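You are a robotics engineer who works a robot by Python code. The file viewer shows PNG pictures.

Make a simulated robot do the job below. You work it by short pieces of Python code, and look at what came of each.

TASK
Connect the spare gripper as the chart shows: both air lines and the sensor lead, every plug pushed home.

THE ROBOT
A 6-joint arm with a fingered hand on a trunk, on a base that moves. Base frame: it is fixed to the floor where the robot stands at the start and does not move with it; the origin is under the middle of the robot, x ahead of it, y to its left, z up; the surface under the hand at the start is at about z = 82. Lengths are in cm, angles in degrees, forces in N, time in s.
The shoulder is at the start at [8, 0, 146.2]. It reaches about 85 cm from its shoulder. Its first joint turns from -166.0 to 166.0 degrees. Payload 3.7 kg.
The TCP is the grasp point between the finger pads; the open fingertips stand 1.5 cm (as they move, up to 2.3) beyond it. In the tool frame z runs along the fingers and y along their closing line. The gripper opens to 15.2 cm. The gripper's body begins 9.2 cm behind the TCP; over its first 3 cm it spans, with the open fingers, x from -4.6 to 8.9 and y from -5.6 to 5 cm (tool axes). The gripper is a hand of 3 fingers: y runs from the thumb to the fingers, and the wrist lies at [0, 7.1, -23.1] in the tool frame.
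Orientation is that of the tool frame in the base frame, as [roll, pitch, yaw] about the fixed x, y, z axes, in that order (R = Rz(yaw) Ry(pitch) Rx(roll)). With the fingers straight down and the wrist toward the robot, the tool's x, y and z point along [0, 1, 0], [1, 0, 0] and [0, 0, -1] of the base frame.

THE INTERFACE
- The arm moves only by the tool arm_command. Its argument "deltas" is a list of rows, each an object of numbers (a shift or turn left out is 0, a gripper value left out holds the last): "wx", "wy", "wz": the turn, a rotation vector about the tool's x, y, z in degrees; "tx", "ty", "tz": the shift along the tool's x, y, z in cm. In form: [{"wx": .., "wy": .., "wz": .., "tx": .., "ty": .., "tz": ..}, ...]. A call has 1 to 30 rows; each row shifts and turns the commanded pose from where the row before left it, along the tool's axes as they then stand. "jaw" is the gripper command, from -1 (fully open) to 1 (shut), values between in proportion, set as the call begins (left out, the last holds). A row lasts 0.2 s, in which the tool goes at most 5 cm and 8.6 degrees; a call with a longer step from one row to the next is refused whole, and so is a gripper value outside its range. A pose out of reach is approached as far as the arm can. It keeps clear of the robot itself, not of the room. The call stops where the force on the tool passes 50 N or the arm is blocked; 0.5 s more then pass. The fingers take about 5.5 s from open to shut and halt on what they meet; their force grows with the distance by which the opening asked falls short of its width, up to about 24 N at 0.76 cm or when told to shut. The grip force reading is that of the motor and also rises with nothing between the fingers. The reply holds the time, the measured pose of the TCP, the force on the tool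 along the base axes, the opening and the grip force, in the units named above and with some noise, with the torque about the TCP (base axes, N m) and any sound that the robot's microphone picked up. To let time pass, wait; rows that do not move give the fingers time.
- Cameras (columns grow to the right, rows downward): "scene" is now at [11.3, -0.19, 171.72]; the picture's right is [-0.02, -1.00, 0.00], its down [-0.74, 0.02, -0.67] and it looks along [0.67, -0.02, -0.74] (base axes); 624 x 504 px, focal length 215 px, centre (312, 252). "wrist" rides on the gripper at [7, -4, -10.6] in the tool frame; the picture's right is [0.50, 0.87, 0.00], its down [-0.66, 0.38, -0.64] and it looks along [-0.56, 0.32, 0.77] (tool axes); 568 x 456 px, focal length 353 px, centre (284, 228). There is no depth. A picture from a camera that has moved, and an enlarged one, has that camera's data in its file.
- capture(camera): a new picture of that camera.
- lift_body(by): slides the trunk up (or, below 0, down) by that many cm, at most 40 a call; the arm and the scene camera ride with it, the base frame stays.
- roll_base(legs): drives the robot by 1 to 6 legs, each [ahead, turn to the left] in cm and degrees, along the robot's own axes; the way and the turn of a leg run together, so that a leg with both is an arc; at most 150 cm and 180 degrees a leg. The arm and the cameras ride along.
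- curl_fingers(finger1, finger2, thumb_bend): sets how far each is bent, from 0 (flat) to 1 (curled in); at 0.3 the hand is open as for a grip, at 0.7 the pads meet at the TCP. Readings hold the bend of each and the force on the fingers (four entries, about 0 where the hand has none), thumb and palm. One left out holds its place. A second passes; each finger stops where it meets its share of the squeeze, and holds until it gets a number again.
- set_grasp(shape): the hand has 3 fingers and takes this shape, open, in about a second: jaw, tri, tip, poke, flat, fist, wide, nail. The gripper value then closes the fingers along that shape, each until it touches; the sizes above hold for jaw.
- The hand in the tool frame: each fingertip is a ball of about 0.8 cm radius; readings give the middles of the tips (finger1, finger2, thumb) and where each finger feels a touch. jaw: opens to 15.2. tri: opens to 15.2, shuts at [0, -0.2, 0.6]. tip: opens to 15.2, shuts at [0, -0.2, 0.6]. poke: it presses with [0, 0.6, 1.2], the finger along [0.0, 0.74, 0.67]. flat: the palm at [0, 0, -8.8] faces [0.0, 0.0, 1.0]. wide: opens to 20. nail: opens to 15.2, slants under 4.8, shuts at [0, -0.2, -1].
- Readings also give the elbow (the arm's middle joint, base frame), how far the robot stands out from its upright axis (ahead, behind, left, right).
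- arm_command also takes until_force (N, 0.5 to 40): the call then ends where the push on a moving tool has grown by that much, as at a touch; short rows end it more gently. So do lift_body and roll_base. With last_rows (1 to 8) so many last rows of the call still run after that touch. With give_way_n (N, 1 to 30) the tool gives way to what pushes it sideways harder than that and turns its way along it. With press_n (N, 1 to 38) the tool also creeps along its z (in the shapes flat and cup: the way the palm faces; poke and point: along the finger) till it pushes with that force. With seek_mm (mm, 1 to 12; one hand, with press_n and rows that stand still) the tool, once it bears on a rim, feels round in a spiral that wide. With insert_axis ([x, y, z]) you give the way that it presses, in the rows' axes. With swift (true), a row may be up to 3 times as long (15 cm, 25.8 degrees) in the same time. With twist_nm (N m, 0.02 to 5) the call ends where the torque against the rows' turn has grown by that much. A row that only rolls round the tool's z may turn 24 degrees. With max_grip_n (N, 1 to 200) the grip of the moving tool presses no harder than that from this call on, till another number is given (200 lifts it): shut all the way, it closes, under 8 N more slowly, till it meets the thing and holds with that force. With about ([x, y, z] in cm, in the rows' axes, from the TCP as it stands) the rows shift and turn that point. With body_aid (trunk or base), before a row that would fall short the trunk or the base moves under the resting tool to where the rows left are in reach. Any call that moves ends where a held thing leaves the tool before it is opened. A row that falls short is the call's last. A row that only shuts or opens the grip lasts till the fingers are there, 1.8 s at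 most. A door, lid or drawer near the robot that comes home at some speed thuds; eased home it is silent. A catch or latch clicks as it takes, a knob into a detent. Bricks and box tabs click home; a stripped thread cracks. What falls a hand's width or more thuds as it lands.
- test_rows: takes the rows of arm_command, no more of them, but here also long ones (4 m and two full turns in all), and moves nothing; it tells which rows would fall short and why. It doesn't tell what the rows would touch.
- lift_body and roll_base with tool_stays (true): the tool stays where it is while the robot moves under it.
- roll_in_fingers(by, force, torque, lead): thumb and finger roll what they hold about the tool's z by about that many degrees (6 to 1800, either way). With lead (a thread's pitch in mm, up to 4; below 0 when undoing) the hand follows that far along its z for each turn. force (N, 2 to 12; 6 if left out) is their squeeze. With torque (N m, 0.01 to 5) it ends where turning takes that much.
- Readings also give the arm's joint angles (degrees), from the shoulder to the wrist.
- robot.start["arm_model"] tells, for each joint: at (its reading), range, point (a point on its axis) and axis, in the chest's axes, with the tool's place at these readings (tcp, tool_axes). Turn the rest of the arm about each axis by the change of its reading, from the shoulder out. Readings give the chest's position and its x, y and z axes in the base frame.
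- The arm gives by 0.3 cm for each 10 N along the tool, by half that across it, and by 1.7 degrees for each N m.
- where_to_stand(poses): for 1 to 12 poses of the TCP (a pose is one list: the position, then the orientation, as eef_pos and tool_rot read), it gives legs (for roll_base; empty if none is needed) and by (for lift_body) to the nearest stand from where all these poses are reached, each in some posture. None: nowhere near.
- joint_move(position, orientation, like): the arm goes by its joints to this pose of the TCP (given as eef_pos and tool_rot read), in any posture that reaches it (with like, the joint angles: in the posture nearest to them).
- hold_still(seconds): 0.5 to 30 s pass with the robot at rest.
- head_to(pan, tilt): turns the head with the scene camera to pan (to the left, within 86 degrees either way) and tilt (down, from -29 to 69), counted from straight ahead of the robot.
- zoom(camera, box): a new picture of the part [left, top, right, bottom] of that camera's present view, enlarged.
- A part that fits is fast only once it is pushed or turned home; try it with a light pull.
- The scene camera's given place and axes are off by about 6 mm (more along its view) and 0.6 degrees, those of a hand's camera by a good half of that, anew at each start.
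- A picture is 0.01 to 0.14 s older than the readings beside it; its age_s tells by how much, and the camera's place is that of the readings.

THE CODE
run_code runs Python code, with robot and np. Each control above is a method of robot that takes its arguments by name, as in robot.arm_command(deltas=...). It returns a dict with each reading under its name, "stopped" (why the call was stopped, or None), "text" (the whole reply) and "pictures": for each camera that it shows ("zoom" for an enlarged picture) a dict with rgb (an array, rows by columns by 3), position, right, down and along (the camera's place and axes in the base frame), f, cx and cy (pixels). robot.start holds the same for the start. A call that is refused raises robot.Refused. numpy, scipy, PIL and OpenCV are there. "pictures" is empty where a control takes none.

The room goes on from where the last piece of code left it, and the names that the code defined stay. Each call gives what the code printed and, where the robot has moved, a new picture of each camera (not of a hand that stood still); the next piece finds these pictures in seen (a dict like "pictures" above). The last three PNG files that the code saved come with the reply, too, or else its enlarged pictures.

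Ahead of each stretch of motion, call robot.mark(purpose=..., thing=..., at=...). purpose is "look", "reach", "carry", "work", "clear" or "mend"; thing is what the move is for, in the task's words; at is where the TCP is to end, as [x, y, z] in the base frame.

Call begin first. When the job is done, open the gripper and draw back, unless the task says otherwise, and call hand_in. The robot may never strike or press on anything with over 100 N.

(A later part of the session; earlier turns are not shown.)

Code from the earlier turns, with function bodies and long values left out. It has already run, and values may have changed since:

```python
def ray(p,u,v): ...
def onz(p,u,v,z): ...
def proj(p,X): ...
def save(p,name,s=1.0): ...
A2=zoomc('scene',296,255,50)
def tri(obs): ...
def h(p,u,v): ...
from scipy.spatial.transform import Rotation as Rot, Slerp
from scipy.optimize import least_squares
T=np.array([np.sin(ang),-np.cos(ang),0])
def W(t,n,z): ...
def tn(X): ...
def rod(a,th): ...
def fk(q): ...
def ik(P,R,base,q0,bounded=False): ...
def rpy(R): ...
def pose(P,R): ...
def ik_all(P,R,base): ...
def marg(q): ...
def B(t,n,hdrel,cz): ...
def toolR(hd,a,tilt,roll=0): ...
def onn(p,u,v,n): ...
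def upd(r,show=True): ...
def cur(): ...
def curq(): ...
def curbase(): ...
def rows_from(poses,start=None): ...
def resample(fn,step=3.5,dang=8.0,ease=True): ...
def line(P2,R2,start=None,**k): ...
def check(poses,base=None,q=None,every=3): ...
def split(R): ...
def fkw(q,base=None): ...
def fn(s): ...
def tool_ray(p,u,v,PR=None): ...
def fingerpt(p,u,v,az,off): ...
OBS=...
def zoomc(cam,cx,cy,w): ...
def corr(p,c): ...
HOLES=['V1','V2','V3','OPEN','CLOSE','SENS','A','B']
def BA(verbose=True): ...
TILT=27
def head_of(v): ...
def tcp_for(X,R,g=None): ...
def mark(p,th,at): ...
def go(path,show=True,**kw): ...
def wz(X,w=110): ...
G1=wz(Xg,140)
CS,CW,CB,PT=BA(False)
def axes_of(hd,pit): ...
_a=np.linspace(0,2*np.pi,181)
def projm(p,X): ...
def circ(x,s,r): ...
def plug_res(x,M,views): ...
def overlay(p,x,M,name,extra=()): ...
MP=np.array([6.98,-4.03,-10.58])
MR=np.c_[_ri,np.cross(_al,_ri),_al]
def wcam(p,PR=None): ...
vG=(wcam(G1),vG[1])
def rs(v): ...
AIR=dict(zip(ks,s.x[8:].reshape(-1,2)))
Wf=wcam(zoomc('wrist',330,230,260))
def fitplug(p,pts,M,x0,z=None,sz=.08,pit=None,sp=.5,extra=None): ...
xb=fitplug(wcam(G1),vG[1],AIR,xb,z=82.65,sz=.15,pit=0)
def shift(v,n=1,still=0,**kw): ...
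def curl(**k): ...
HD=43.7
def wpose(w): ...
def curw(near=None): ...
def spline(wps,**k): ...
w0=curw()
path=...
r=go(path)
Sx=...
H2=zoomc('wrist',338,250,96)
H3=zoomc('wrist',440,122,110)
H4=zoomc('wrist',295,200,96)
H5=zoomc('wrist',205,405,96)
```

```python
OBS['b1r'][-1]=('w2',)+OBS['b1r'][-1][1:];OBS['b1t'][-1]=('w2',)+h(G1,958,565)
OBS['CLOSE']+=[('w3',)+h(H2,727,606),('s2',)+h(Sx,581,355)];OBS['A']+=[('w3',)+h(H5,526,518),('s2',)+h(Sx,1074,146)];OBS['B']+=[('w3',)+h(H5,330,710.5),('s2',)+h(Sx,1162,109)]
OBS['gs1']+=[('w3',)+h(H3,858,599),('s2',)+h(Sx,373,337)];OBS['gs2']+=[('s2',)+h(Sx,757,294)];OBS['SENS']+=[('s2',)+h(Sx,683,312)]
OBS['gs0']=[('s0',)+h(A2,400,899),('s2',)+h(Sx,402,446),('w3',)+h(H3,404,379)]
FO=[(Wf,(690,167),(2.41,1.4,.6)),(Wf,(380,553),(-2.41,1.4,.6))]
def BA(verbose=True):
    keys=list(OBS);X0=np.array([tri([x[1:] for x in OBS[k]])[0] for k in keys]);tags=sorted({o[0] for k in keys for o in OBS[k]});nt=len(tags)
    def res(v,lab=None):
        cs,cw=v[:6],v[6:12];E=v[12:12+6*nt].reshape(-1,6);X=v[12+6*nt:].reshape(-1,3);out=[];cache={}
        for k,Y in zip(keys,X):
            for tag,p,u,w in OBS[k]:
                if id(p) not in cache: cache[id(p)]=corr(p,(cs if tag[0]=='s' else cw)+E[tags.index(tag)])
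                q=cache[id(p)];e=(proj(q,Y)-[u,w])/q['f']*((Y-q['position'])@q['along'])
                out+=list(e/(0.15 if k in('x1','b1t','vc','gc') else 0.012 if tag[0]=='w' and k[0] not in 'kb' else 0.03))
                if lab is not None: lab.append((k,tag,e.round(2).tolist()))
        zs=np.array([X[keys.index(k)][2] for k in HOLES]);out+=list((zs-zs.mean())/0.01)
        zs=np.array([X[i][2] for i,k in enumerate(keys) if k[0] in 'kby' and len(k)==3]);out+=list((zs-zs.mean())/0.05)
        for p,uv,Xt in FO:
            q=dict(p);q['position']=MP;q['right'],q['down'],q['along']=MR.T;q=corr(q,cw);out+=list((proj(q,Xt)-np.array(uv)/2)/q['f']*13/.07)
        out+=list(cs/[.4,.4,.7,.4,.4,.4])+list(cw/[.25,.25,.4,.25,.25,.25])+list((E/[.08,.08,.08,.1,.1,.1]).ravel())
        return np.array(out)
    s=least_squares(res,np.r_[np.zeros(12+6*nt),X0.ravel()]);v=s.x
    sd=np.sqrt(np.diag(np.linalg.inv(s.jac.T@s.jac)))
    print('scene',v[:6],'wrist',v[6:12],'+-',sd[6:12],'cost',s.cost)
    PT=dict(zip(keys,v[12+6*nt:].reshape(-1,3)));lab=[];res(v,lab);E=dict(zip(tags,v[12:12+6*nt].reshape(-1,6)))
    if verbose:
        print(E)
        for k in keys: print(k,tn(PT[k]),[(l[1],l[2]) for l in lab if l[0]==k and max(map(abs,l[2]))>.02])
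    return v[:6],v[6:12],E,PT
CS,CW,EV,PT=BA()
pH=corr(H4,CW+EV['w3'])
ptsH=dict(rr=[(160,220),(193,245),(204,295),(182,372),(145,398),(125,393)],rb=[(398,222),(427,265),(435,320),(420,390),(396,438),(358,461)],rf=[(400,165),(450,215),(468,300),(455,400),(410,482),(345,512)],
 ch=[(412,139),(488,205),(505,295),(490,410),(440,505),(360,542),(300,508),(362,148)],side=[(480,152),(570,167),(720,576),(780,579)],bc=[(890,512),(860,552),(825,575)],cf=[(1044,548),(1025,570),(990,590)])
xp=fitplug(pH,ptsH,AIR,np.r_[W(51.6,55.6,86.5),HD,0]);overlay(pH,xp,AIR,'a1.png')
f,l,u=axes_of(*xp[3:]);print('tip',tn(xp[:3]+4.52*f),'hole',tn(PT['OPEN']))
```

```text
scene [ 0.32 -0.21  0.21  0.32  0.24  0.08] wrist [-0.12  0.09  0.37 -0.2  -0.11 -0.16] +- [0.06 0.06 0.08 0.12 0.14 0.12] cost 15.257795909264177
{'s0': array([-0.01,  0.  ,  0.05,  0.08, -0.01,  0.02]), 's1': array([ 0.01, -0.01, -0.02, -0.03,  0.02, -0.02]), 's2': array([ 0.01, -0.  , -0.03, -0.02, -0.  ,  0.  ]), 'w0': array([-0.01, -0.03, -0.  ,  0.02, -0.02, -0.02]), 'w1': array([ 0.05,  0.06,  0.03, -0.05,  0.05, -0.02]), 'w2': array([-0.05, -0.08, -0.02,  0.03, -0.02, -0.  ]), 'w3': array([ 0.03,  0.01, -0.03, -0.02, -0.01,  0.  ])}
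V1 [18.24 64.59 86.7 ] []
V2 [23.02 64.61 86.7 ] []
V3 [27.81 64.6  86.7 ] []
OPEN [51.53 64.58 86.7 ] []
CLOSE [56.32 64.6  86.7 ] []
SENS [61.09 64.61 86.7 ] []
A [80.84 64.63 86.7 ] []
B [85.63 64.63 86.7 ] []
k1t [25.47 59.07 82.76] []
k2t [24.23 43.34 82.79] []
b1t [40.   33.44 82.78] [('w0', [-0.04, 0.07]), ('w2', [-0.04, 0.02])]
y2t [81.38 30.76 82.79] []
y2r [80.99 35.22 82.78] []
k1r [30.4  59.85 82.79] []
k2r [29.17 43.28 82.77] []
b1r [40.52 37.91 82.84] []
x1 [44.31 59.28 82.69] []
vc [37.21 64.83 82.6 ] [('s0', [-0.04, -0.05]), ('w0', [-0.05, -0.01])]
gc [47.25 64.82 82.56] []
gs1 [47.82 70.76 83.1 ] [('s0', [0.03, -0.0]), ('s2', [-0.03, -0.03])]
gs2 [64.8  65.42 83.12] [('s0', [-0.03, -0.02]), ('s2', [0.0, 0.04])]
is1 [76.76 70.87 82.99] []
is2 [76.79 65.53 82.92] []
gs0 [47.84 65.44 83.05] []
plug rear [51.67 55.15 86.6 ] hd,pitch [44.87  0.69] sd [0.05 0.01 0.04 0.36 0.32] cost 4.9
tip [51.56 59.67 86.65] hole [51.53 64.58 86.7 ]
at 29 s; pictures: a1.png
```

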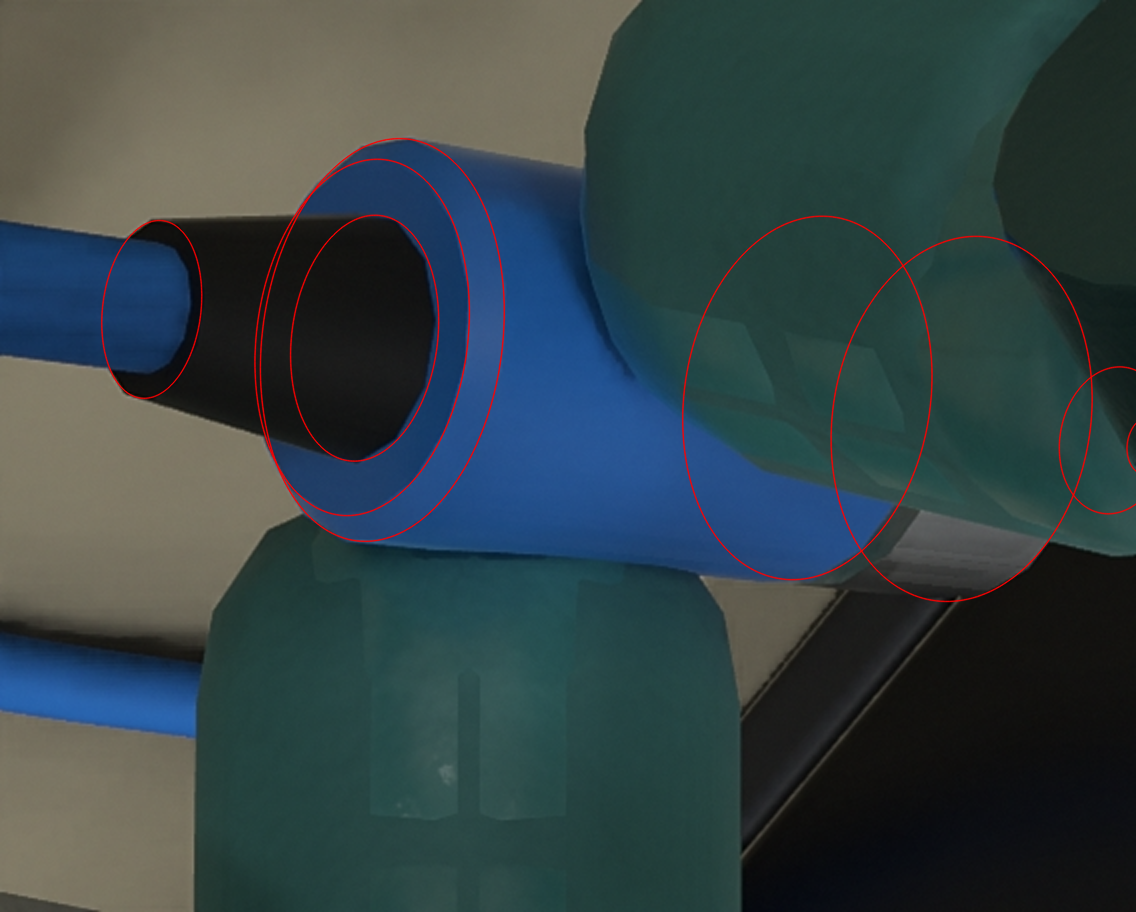

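```python
HD=43.55;FN=axes_of(HD,0)[0]
def tool_from_cam(p):
    q=corr(dict(position=MP,right=MR[:,0],down=MR[:,1],along=MR[:,2]),CW)
    R=np.c_[p['right'],p['down'],p['along']]@np.c_[q['right'],q['down'],q['along']].T
    return p['position']-R@q['position'],R
Pt,Rt=tool_from_cam(pH);print('tool',tn(Pt),tn(cur()[0]),'plug mid in tool',Rt.T@(xp[:3]+2*f-Pt))
SC=0.992
AIR={k:v*SC for k,v in AIR.items()}
xp=fitplug(pH,ptsH,AIR,xp);f,l,u=axes_of(*xp[3:]);print('plug mid in tool',Rt.T@(xp[:3]+2*f-Pt))
def aim(p,xp,M,hole,gap):
    # new tool pose (in terms of the readings) that puts the pin tip gap before the hole, square to the face
    Pt,Rt=tool_from_cam(p);f=axes_of(*xp[3:])[0];tip=xp[:3]+M['tip'][0]*f
    c=np.cross(f,FN);Q=Rot.from_rotvec(c/np.linalg.norm(c)*np.arcsin(np.linalg.norm(c))).as_matrix()
    P2=hole-gap*FN+Q@(Pt-tip);R2=Q@Rt;print('tip-hole',tn(tip-hole),'angle',np.degrees(np.linalg.norm(c)).round(1))
    P,R=cur();return P+R@Rt.T@(P2-Pt),R@Rt.T@R2
P2,R2=aim(pH,xp,AIR,PT['OPEN'],0.4)
r=go(line(P2,R2,step=1.2))
I2=wz(PT['CLOSE'],96);I3=wz(PT['gs0']/2+PT['gs1']/2,130);I4=zoomc('wrist',295,200,96)
overlay(wcam(I2),None,None,'a1.png',[PT['CLOSE']]);overlay(wcam(I3),None,None,'a2.png',[PT['gs0'],PT['gs1']]);save(I4,'a3.png',2)
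```

```text
tool [51.64 56.   87.52] [51.59 56.2  87.42] plug mid in tool [0.02 0.61 1.32]
plug rear [51.62 55.09 86.67] hd,pitch [44.87  0.69] sd [0.05 0.01 0.04 0.36 0.33] cost 4.8
plug mid in tool [0.08 0.58 1.24]
tip-hole [-0.02 -5.02  0.02] angle 1.5
t 30.3 stop None tn [51.43 60.69 87.58] rot [153.5, 0.1, 132.4] F [-0.41 -0.44 -0.5 ] q [-24.9, -0.5, 0.0, 96.6, 0.9, -109.6, 4.0]
   bend [0.66, 0.66, 1.0] ff [6.2, 5.5, 0.0, 0.1, 0.0, 0.0] tips [[1.21, 0.7, 0.83], [-1.09, 0.68, 0.92], [-0.03, 2.97, -4.02]] w 4.05
    ['touch: [[0.66, 0.61, 1.1], [-0.56, 0.56, 1.01], -]']
at 30 s; pictures: scene, wrist, a1.png, a2.png, a3.png
```

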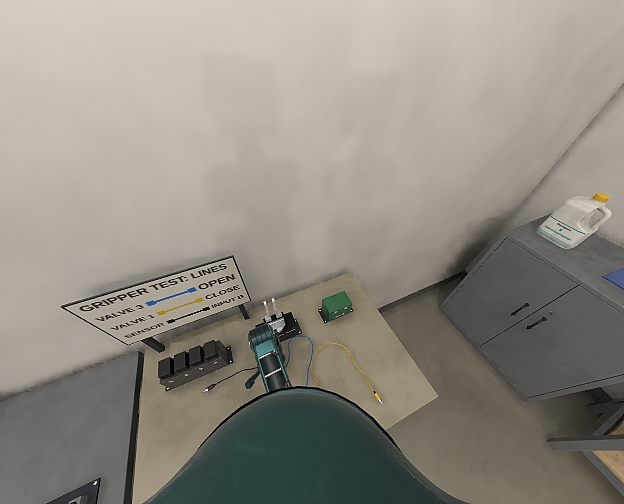

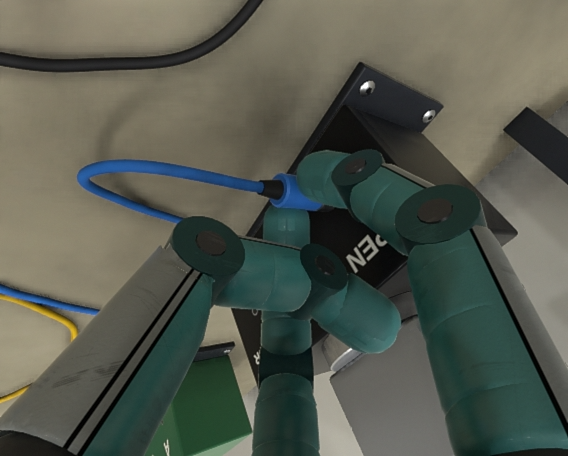

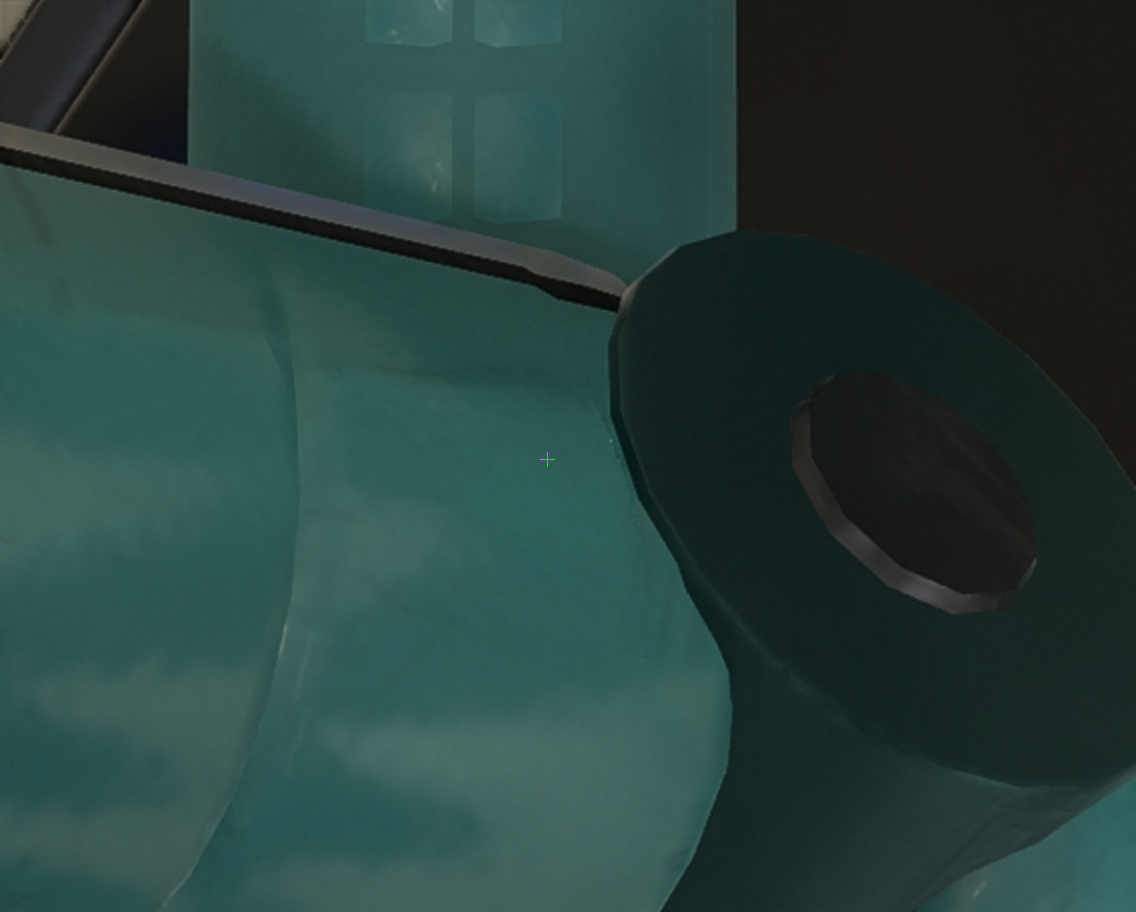

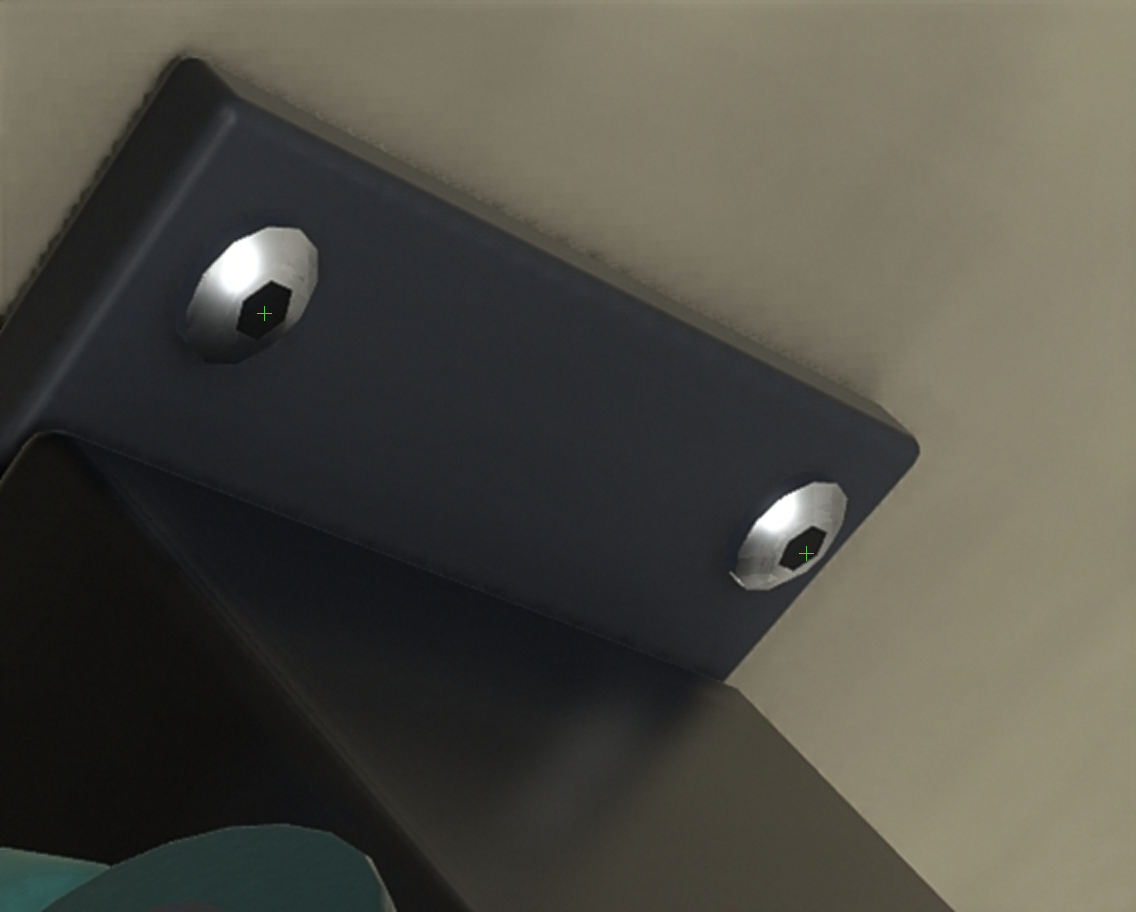

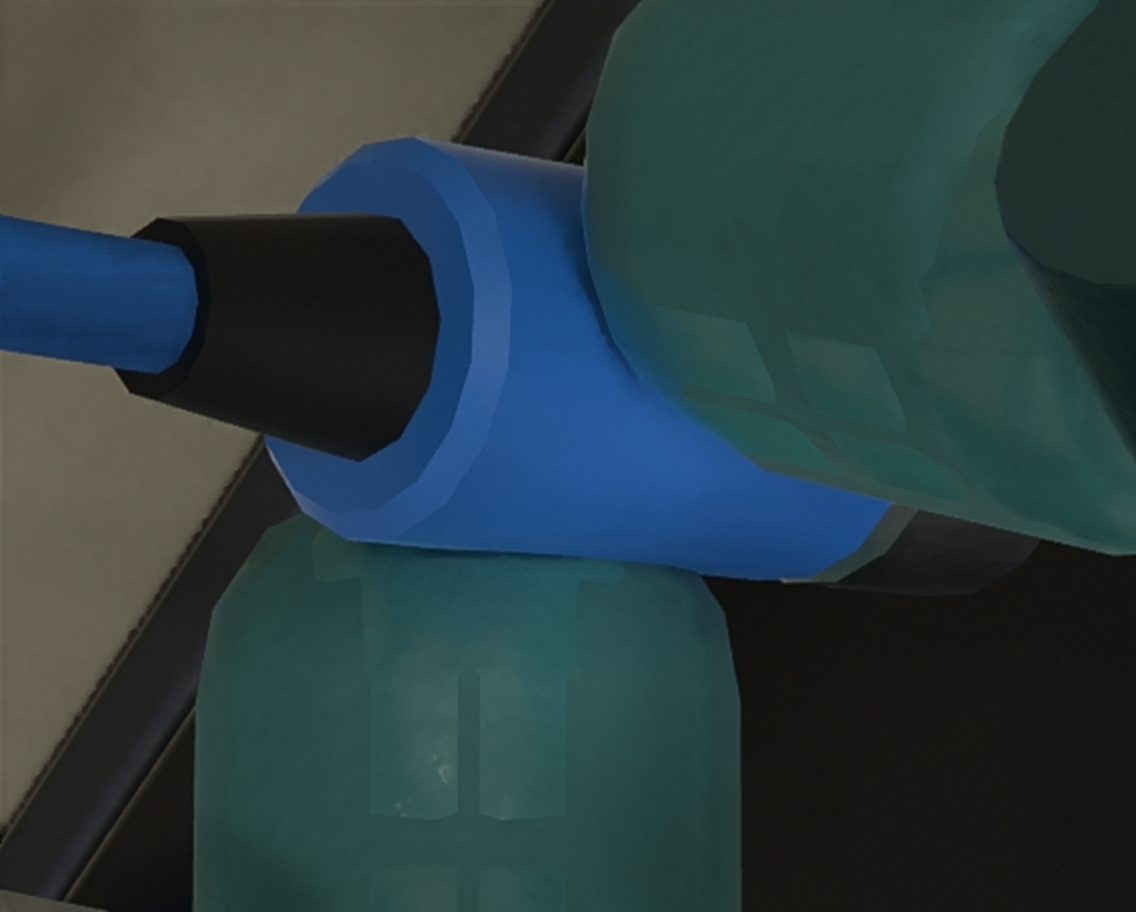

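```python
from scipy.ndimage import map_coordinates,gaussian_filter
def locate(obs,PR=None,sp=.1,sr=.12):
    P,R=PR or cur()
    def pr(v): return P+v[:3],Rot.from_rotvec(np.radians(v[3:])).as_matrix()@R
    def rs(v):
        o=list(v[:3]/sp)+list(v[3:]/sr)
        for p,uv,X in obs:
            q=wcam(p,pr(v));o+=list((proj(q,X)-np.array(uv)/2)/q['f']*((X-q['position'])@q['along'])/.015)
        return np.array(o)
    s=least_squares(rs,np.zeros(6));print('locate',tn(s.x[:3]),s.x[3:],'cost',round(s.cost,1));return pr(s.x)
def params_of(p,pts,x,M):
    out=[];f,l,u=axes_of(*x[3:])
    for k,lst in pts.items():
        for uv in lst:
            uv=np.array(uv)/2
            if k in M: out.append((k,_a[np.linalg.norm(projm(p,circ(x,*M[k]))-uv,axis=1).argmin()]))
            else:
                o,d=ray(p,*uv);m=np.cross(d,f);s=np.linalg.lstsq(np.c_[f,-d,m],o-x[:3],rcond=None)[0];out.append((k,(s[0],np.sign(s[2]))))
    return out
def edges(p,x,M,par,w):
    im=gaussian_filter(np.sqrt(p['rgb'].astype(float)+8),(.6,.6,0));f,l,u=axes_of(*x[3:]);pts={}
    for k,a in par:
        if k in M:
            e=np.cos(a)*l+np.sin(a)*u;X=x[:3]+M[k][0]*f+M[k][1]*e;tg=np.cross(f,e)
        else:
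            C=x[:3]+a[0]*f;m=np.cross(C-p['position'],f);m/=np.linalg.norm(m);X=C+a[1]*m*M[{'side':'ch','pin':'pe','col':'cf'}[k]][1];tg=f
        c=proj(p,X);t=proj(p,X+.01*tg)-c;t/=np.linalg.norm(t);n=np.array([-t[1],t[0]])
        ds=np.arange(-w-1,w+1.01,.25);Q=c+ds[:,None,None]*n+np.arange(-4,5)[None,:,None]*t
        if Q.min()<0 or Q[...,0].max()>567 or Q[...,1].max()>455: continue
        pf=np.stack([map_coordinates(im[...,j],[Q[...,1]-.25,Q[...,0]-.25],order=1).mean(1) for j in range(3)],1)
        g=np.linalg.norm(pf[8:]-pf[:-8],axis=1)*np.exp(-.5*(ds[4:-4]/(w*.8))**2);i=g.argmax()
        if g[i]>.12: pts.setdefault(k,[]).append(tuple(2*(c+ds[4+i]*n)))
    return pts
def track(p,x,M,par,ws=(7,5,3),extra=None):
    for w in ws:
        pts=edges(p,x,M,par,w)
        s=least_squares(lambda v:np.r_[plug_res(v,M,[(p,pts)])/.012,extra(v) if extra else []],x,x_scale=[1,1,1,20,20],loss='cauchy',f_scale=1.5);x=s.x
    print('plug rear',tn(x[:3]),'hd,pitch',x[3:],'n',len(s.fun),'cost',round(s.cost,1),'tip',tn(x[:3]+M['tip'][0]*axes_of(*x[3:])[0]));return x
def to_tool(x,PR): return PR[1].T@(x[:3]-PR[0]),PR[1].T@axes_of(*x[3:])[0]
def from_tool(h_,PR):
    f=PR[1]@h_[1];return np.r_[PR[0]+PR[1]@h_[0],head_of(f),np.degrees(np.arcsin(f[2]))]
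PARH=params_of(pH,ptsH,xp,AIR);PARG=params_of(vG[0],vG[1],fitplug(vG[0],vG[1],AIR,xb),AIR)
xp2=track(pH,xp,AIR,PARH);HOLD=to_tool(xp2,(Pt,Rt));HOLD0=HOLD
PRl=locate([(I3,(264,310),PT['gs0']),(I3,(803,549),PT['gs1'])])
pI=wcam(I4,PRl);xi=track(pI,from_tool(HOLD,PRl),AIR,PARH);HOLD=to_tool(xi,PRl);print(HOLD0,HOLD)
P2,R2=aim(pI,xi,AIR,PT['OPEN'],0.1);overlay(pI,xi,AIR,'a1.png')
```

```text
plug rear [40.49 37.86 82.41] hd,pitch [-140.33    2.07] sd [0.07 0.   0.06 0.26 0.36] cost 24.7
plug rear [51.62 55.08 86.67] hd,pitch [45.04  0.73] n 35 cost 3.2 tip [51.5  59.55 86.73]
locate [ 0.   -0.02  0.04] [ 0.02 -0.02  0.02] cost 0.3
plug rear [51.34 59.7  86.82] hd,pitch [42.78 -0.92] n 36 cost 3.1 tip [51.39 64.18 86.75]
(array([ 0.03, -1.21,  0.34]), array([0.02, 0.9 , 0.44])) (array([ 0.08, -1.22,  0.29]), array([0.01, 0.89, 0.46]))
tip-hole [-0.14 -0.4   0.05] angle 1.2
at 30 s; pictures: a1.png
```

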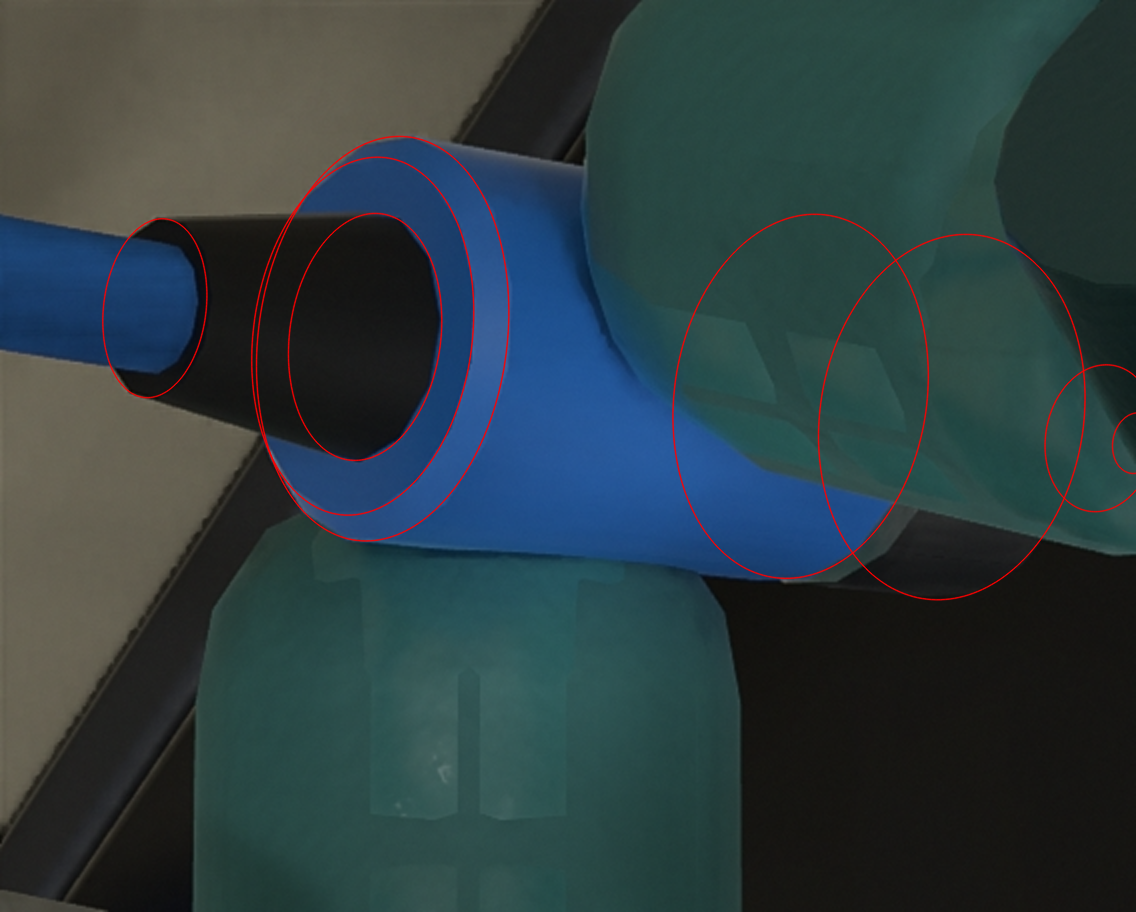

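```python
def steps(vs,still=0,**kw):
    P,R=cur();rows=[dict(zip(('tx','ty','tz'),map(float,R.T@np.array(v,float)))) for v in vs]+[dict(tx=0)]*still
    r=upd(robot.arm_command(deltas=rows,**kw))
    print('   ',[l for l in r['text'].split('\n') if l.split(':')[0] not in robot.start and not l.startswith('joints allow')],tn(r['mean force']) if 'mean force' in r else '');return r
mark('work','blue air line plug into OPEN',cur()[0]+1.4*FN)
r=steps([.08*T+.15*FN]+[.1*FN]*12,until_force=4)
def look_hold(M,name='a1.png',PR=None,ws=(12,8,5,3),par=None):
    global HOLD
    PR=PR or cur();p=wcam(zoomc('wrist',300,200,104),PR);x=track(p,from_tool(HOLD,PR),M,par or PARH,ws);HOLD=to_tool(x,PR);print('hold',HOLD[0],HOLD[1].round(3).tolist());overlay(p,x,M,name);return p,x
p,x=look_hold(AIR)
```

```text
t 31.9 stop stopped in row 6: the held thing left the tool; the commanded pose is now the measured one tn [51.4  61.43 87.42] rot [153.6, 0.0, 132.6] F [ 0.4   0.86 -0.1 ] q [-24.8, 0.7, 0.0, 94.9, 0.8, -109.1, 3.8]
   bend [0.7, 0.7, 1.0] ff [0.1, 0.1, 0.0, 0.0, 0.0, 0.0] tips [[0.75, 0.44, 0.62], [-0.7, 0.43, 0.61], [0.07, 3.03, -4.22]] w 3.99
    ['stopped in row 6: the held thing left the tool; the commanded pose is now the measured one'] 
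plug rear [52.02 61.19 85.9 ] hd,pitch [50.11  3.17] n 13 cost 2.8 tip [51.5  65.63 86.14]
hold [-0.62 -0.89  1.26] [0.131, 0.911, 0.391]
at 32 s; pictures: scene, wrist, a1.png
```

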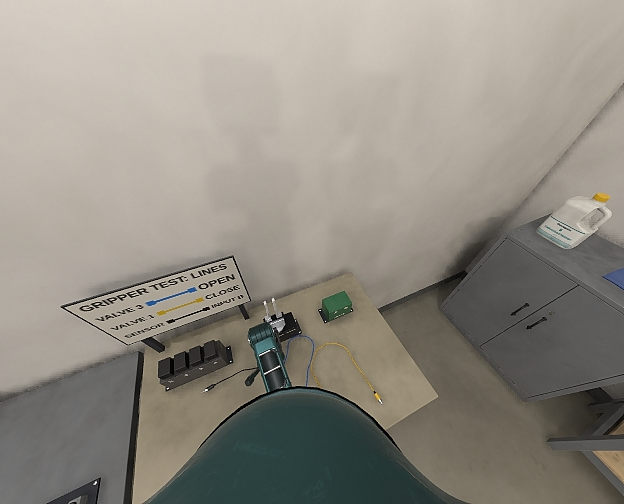

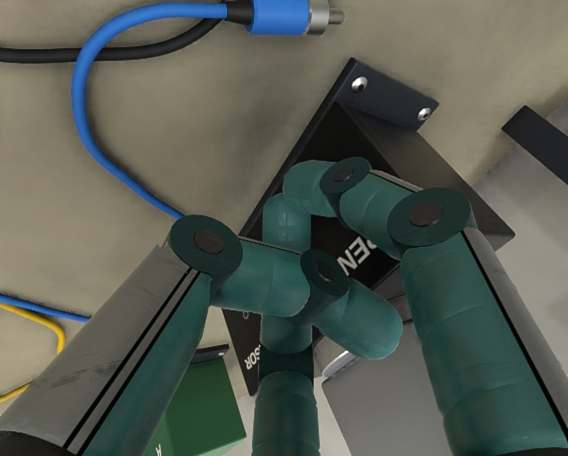

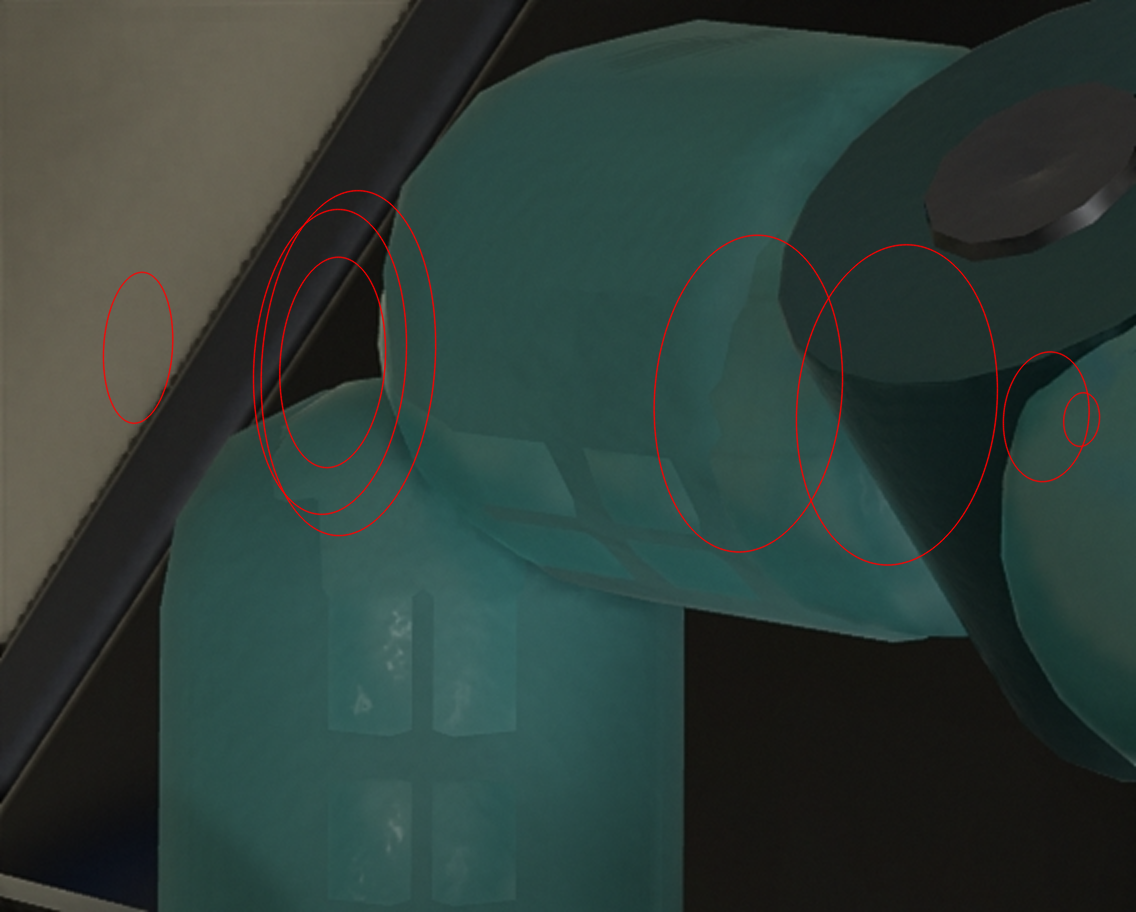

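```python
J1=wcam(zoomc('wrist',275,55,170));save(J1,'a1.png',2)
Wn=wcam(seen['wrist'])
print('rear',tn(onz(Wn,226,11,82.8)),'tip',tn(onz(Wn,343,16,82.8)))
print([tn(onz(Wn,*u,82.33)) for u in [(215,22),(190,38),(150,52),(80,56),(0,55)]])
E5=corr(Sx,CS);print([tn(onz(E5,u/2,v/2,82.33)) for u,v in [(10,765),(130,700),(250,640),(320,629),(370,620)]])
Sx=zoomc('scene',265,365,90);save(Sx,'a2.png',2)
```

```text
rear [47.39 58.6  82.8 ] tip [45.8  62.79 82.8 ]
[array([47.95, 58.59, 82.33]), array([48.75, 57.98, 82.33]), array([49.67, 56.89, 82.33]), array([50.53, 54.95, 82.33]), array([51.23, 52.99, 82.33])]
[array([30.15, 59.98, 82.33]), array([34.97, 60.4 , 82.33]), array([39.96, 60.65, 82.33]), array([42.75, 59.89, 82.33]), array([44.77, 59.38, 82.33])]
at 32 s; pictures: a1.png, a2.png
```

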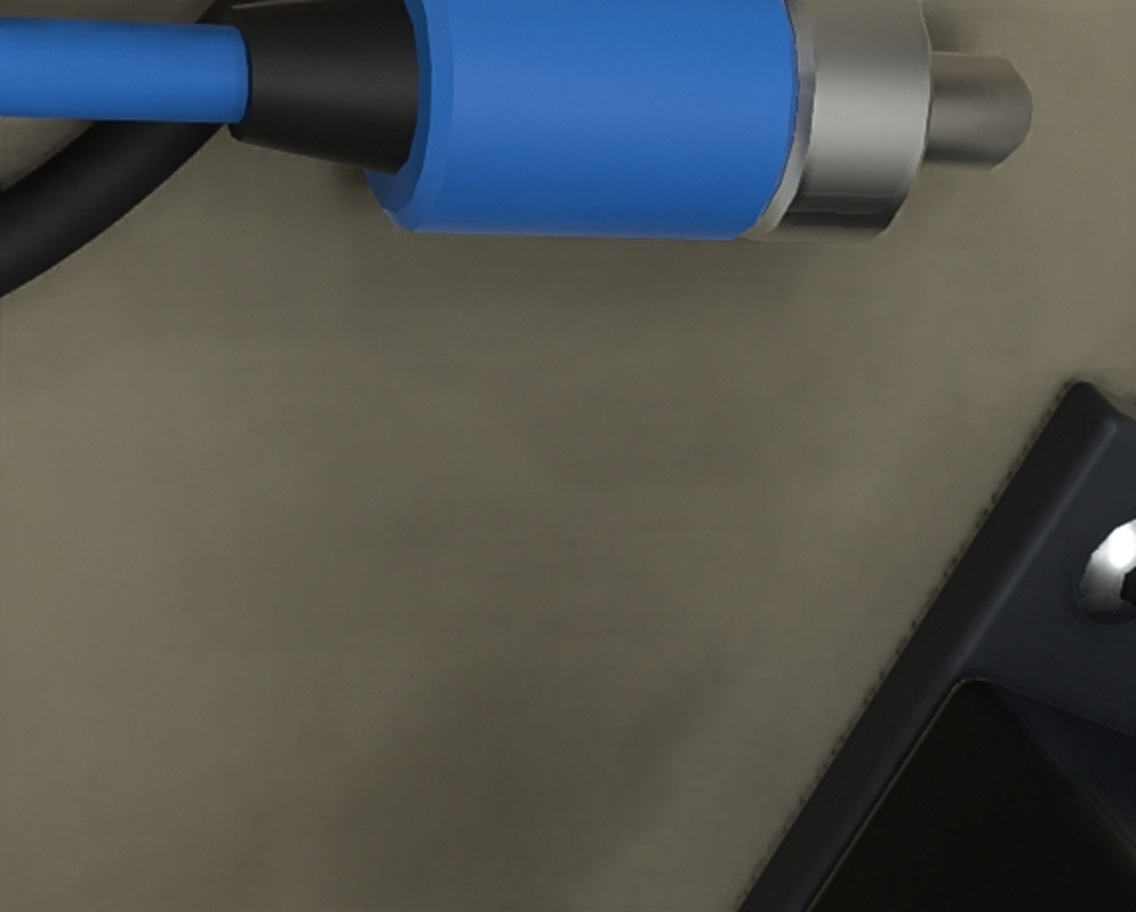

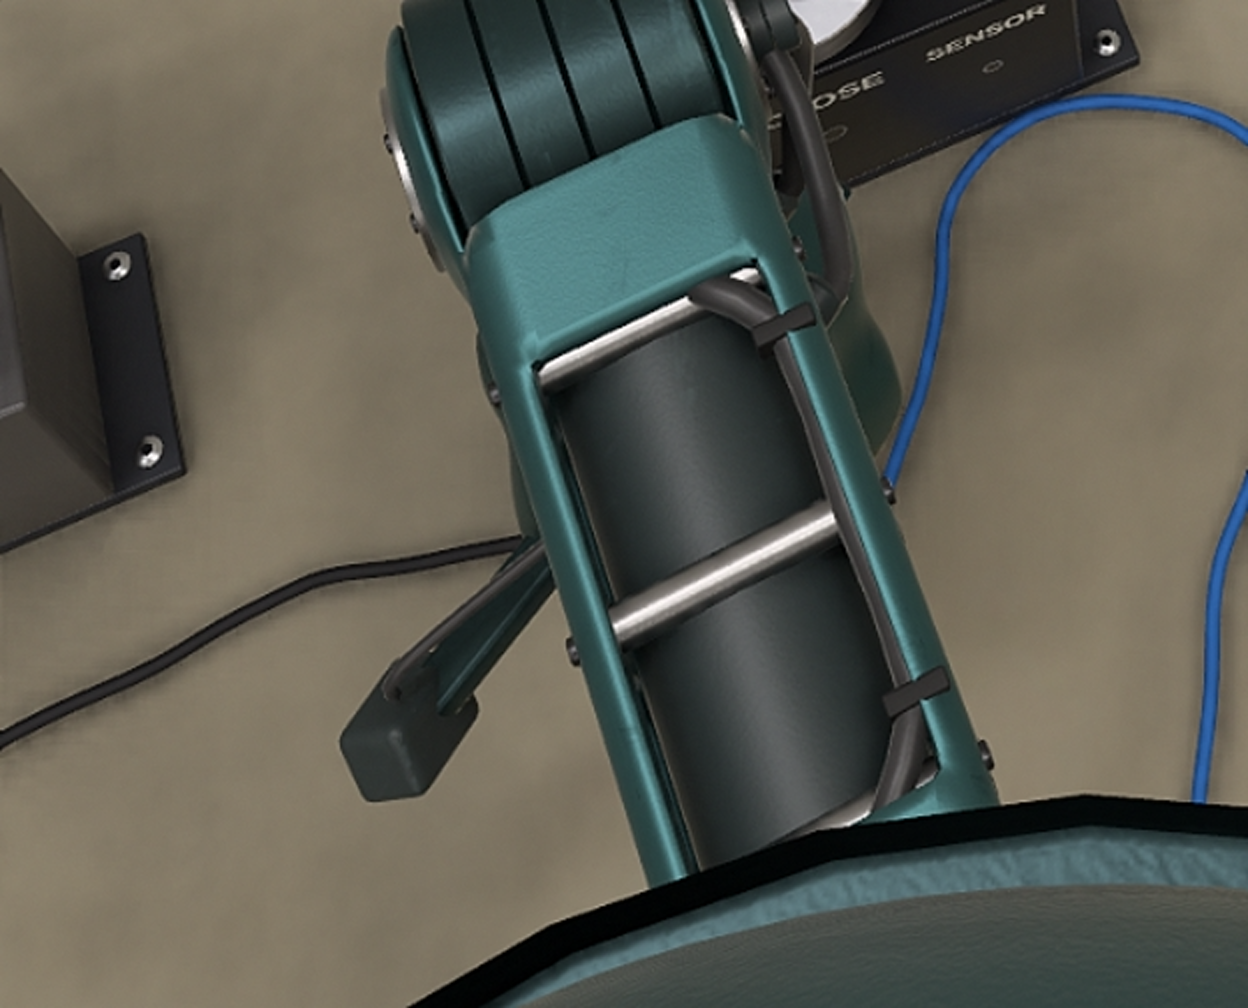

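```python
xb=fitplug(J1,dict(rr=[(238,8),(252,70),(238,138)],rb=[(418,70),(410,145),(395,172)],rf=[(432,70),(418,175),(390,208)],ch=[(454,70),(440,185),(410,233)],bc=[(797,70),(785,175),(750,230)],cf=[(932,70),(918,170),(882,233)],side=[(500,235),(700,239)],pin=[(960,54),(950,166)],tip=[(1032,110)]),AIR,np.r_[W(47.39,58.6,82.8),64.3,0],z=82.82,sz=.1,pit=0,sp=2)
f=axes_of(xb[3],0)[0];Xg=xb[:3]+2.15*f;g=tn(Xg);print(g)
mark('mend','blue air line plug',tcp_for(Xg,toolR(xb[3],90,TILT)))
r=curl(finger1=0.62,finger2=0.62)
K1=zoomc('wrist',335,230,130);PRK=cur();K2=wz(PT['gs0']/2+PT['gs1']/2,130)
overlay(wcam(K1),None,None,'a1.png',[PT['OPEN']]);overlay(wcam(K2),None,None,'a2.png',[PT['gs0'],PT['gs1']])
path=spline([(49,60.8,86.3,52),(g[0],g[1],84.9,xb[3])],step=2,dang=6);check(path,every=0)
r=go(path)
G1=wcam(wz(Xg,130));overlay(G1,xb,AIR,'a3.png')
```

```text
plug rear [47.36 58.51 82.93] hd,pitch [63.68  0.16] sd [0.04 0.01 0.06 0.24 0.49] cost 9.3
[46.62 60.53 82.93]
t 33.3 stop None tn [51.41 61.42 87.43] rot [153.6, 0.0, 132.6] F [ 1.   -0.54 -0.4 ] q [-24.8, 0.7, 0.0, 94.9, 0.8, -109.1, 3.8]
   bend [0.62, 0.62, 1.0] ff [0.0, 0.1, 0.1, 0.0, 0.0, 0.0] tips [[2.18, 1.24, 0.65], [-2.04, 1.22, 0.57], [-0.03, 3.0, -3.96]] w 3.86
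    None 0.0
min margin 6.32988421848718
t 34.8 stop None tn [47.3  59.65 85.41] rot [152.7, 0.1, 153.7] F [-0.57  0.27 -0.4 ] q [-30.5, -1.6, 0.0, 93.0, -2.8, -103.9, -12.1]
   bend [0.62, 0.62, 0.99] ff [0.1, 0.0, 0.0, 0.0, 0.0, 0.1] tips [[2.18, 1.24, 0.65], [-2.04, 1.22, 0.57], [0.03, 2.88, -3.95]] w 3.85
at 35 s; pictures: scene, wrist, a1.png, a2.png, a3.png
```

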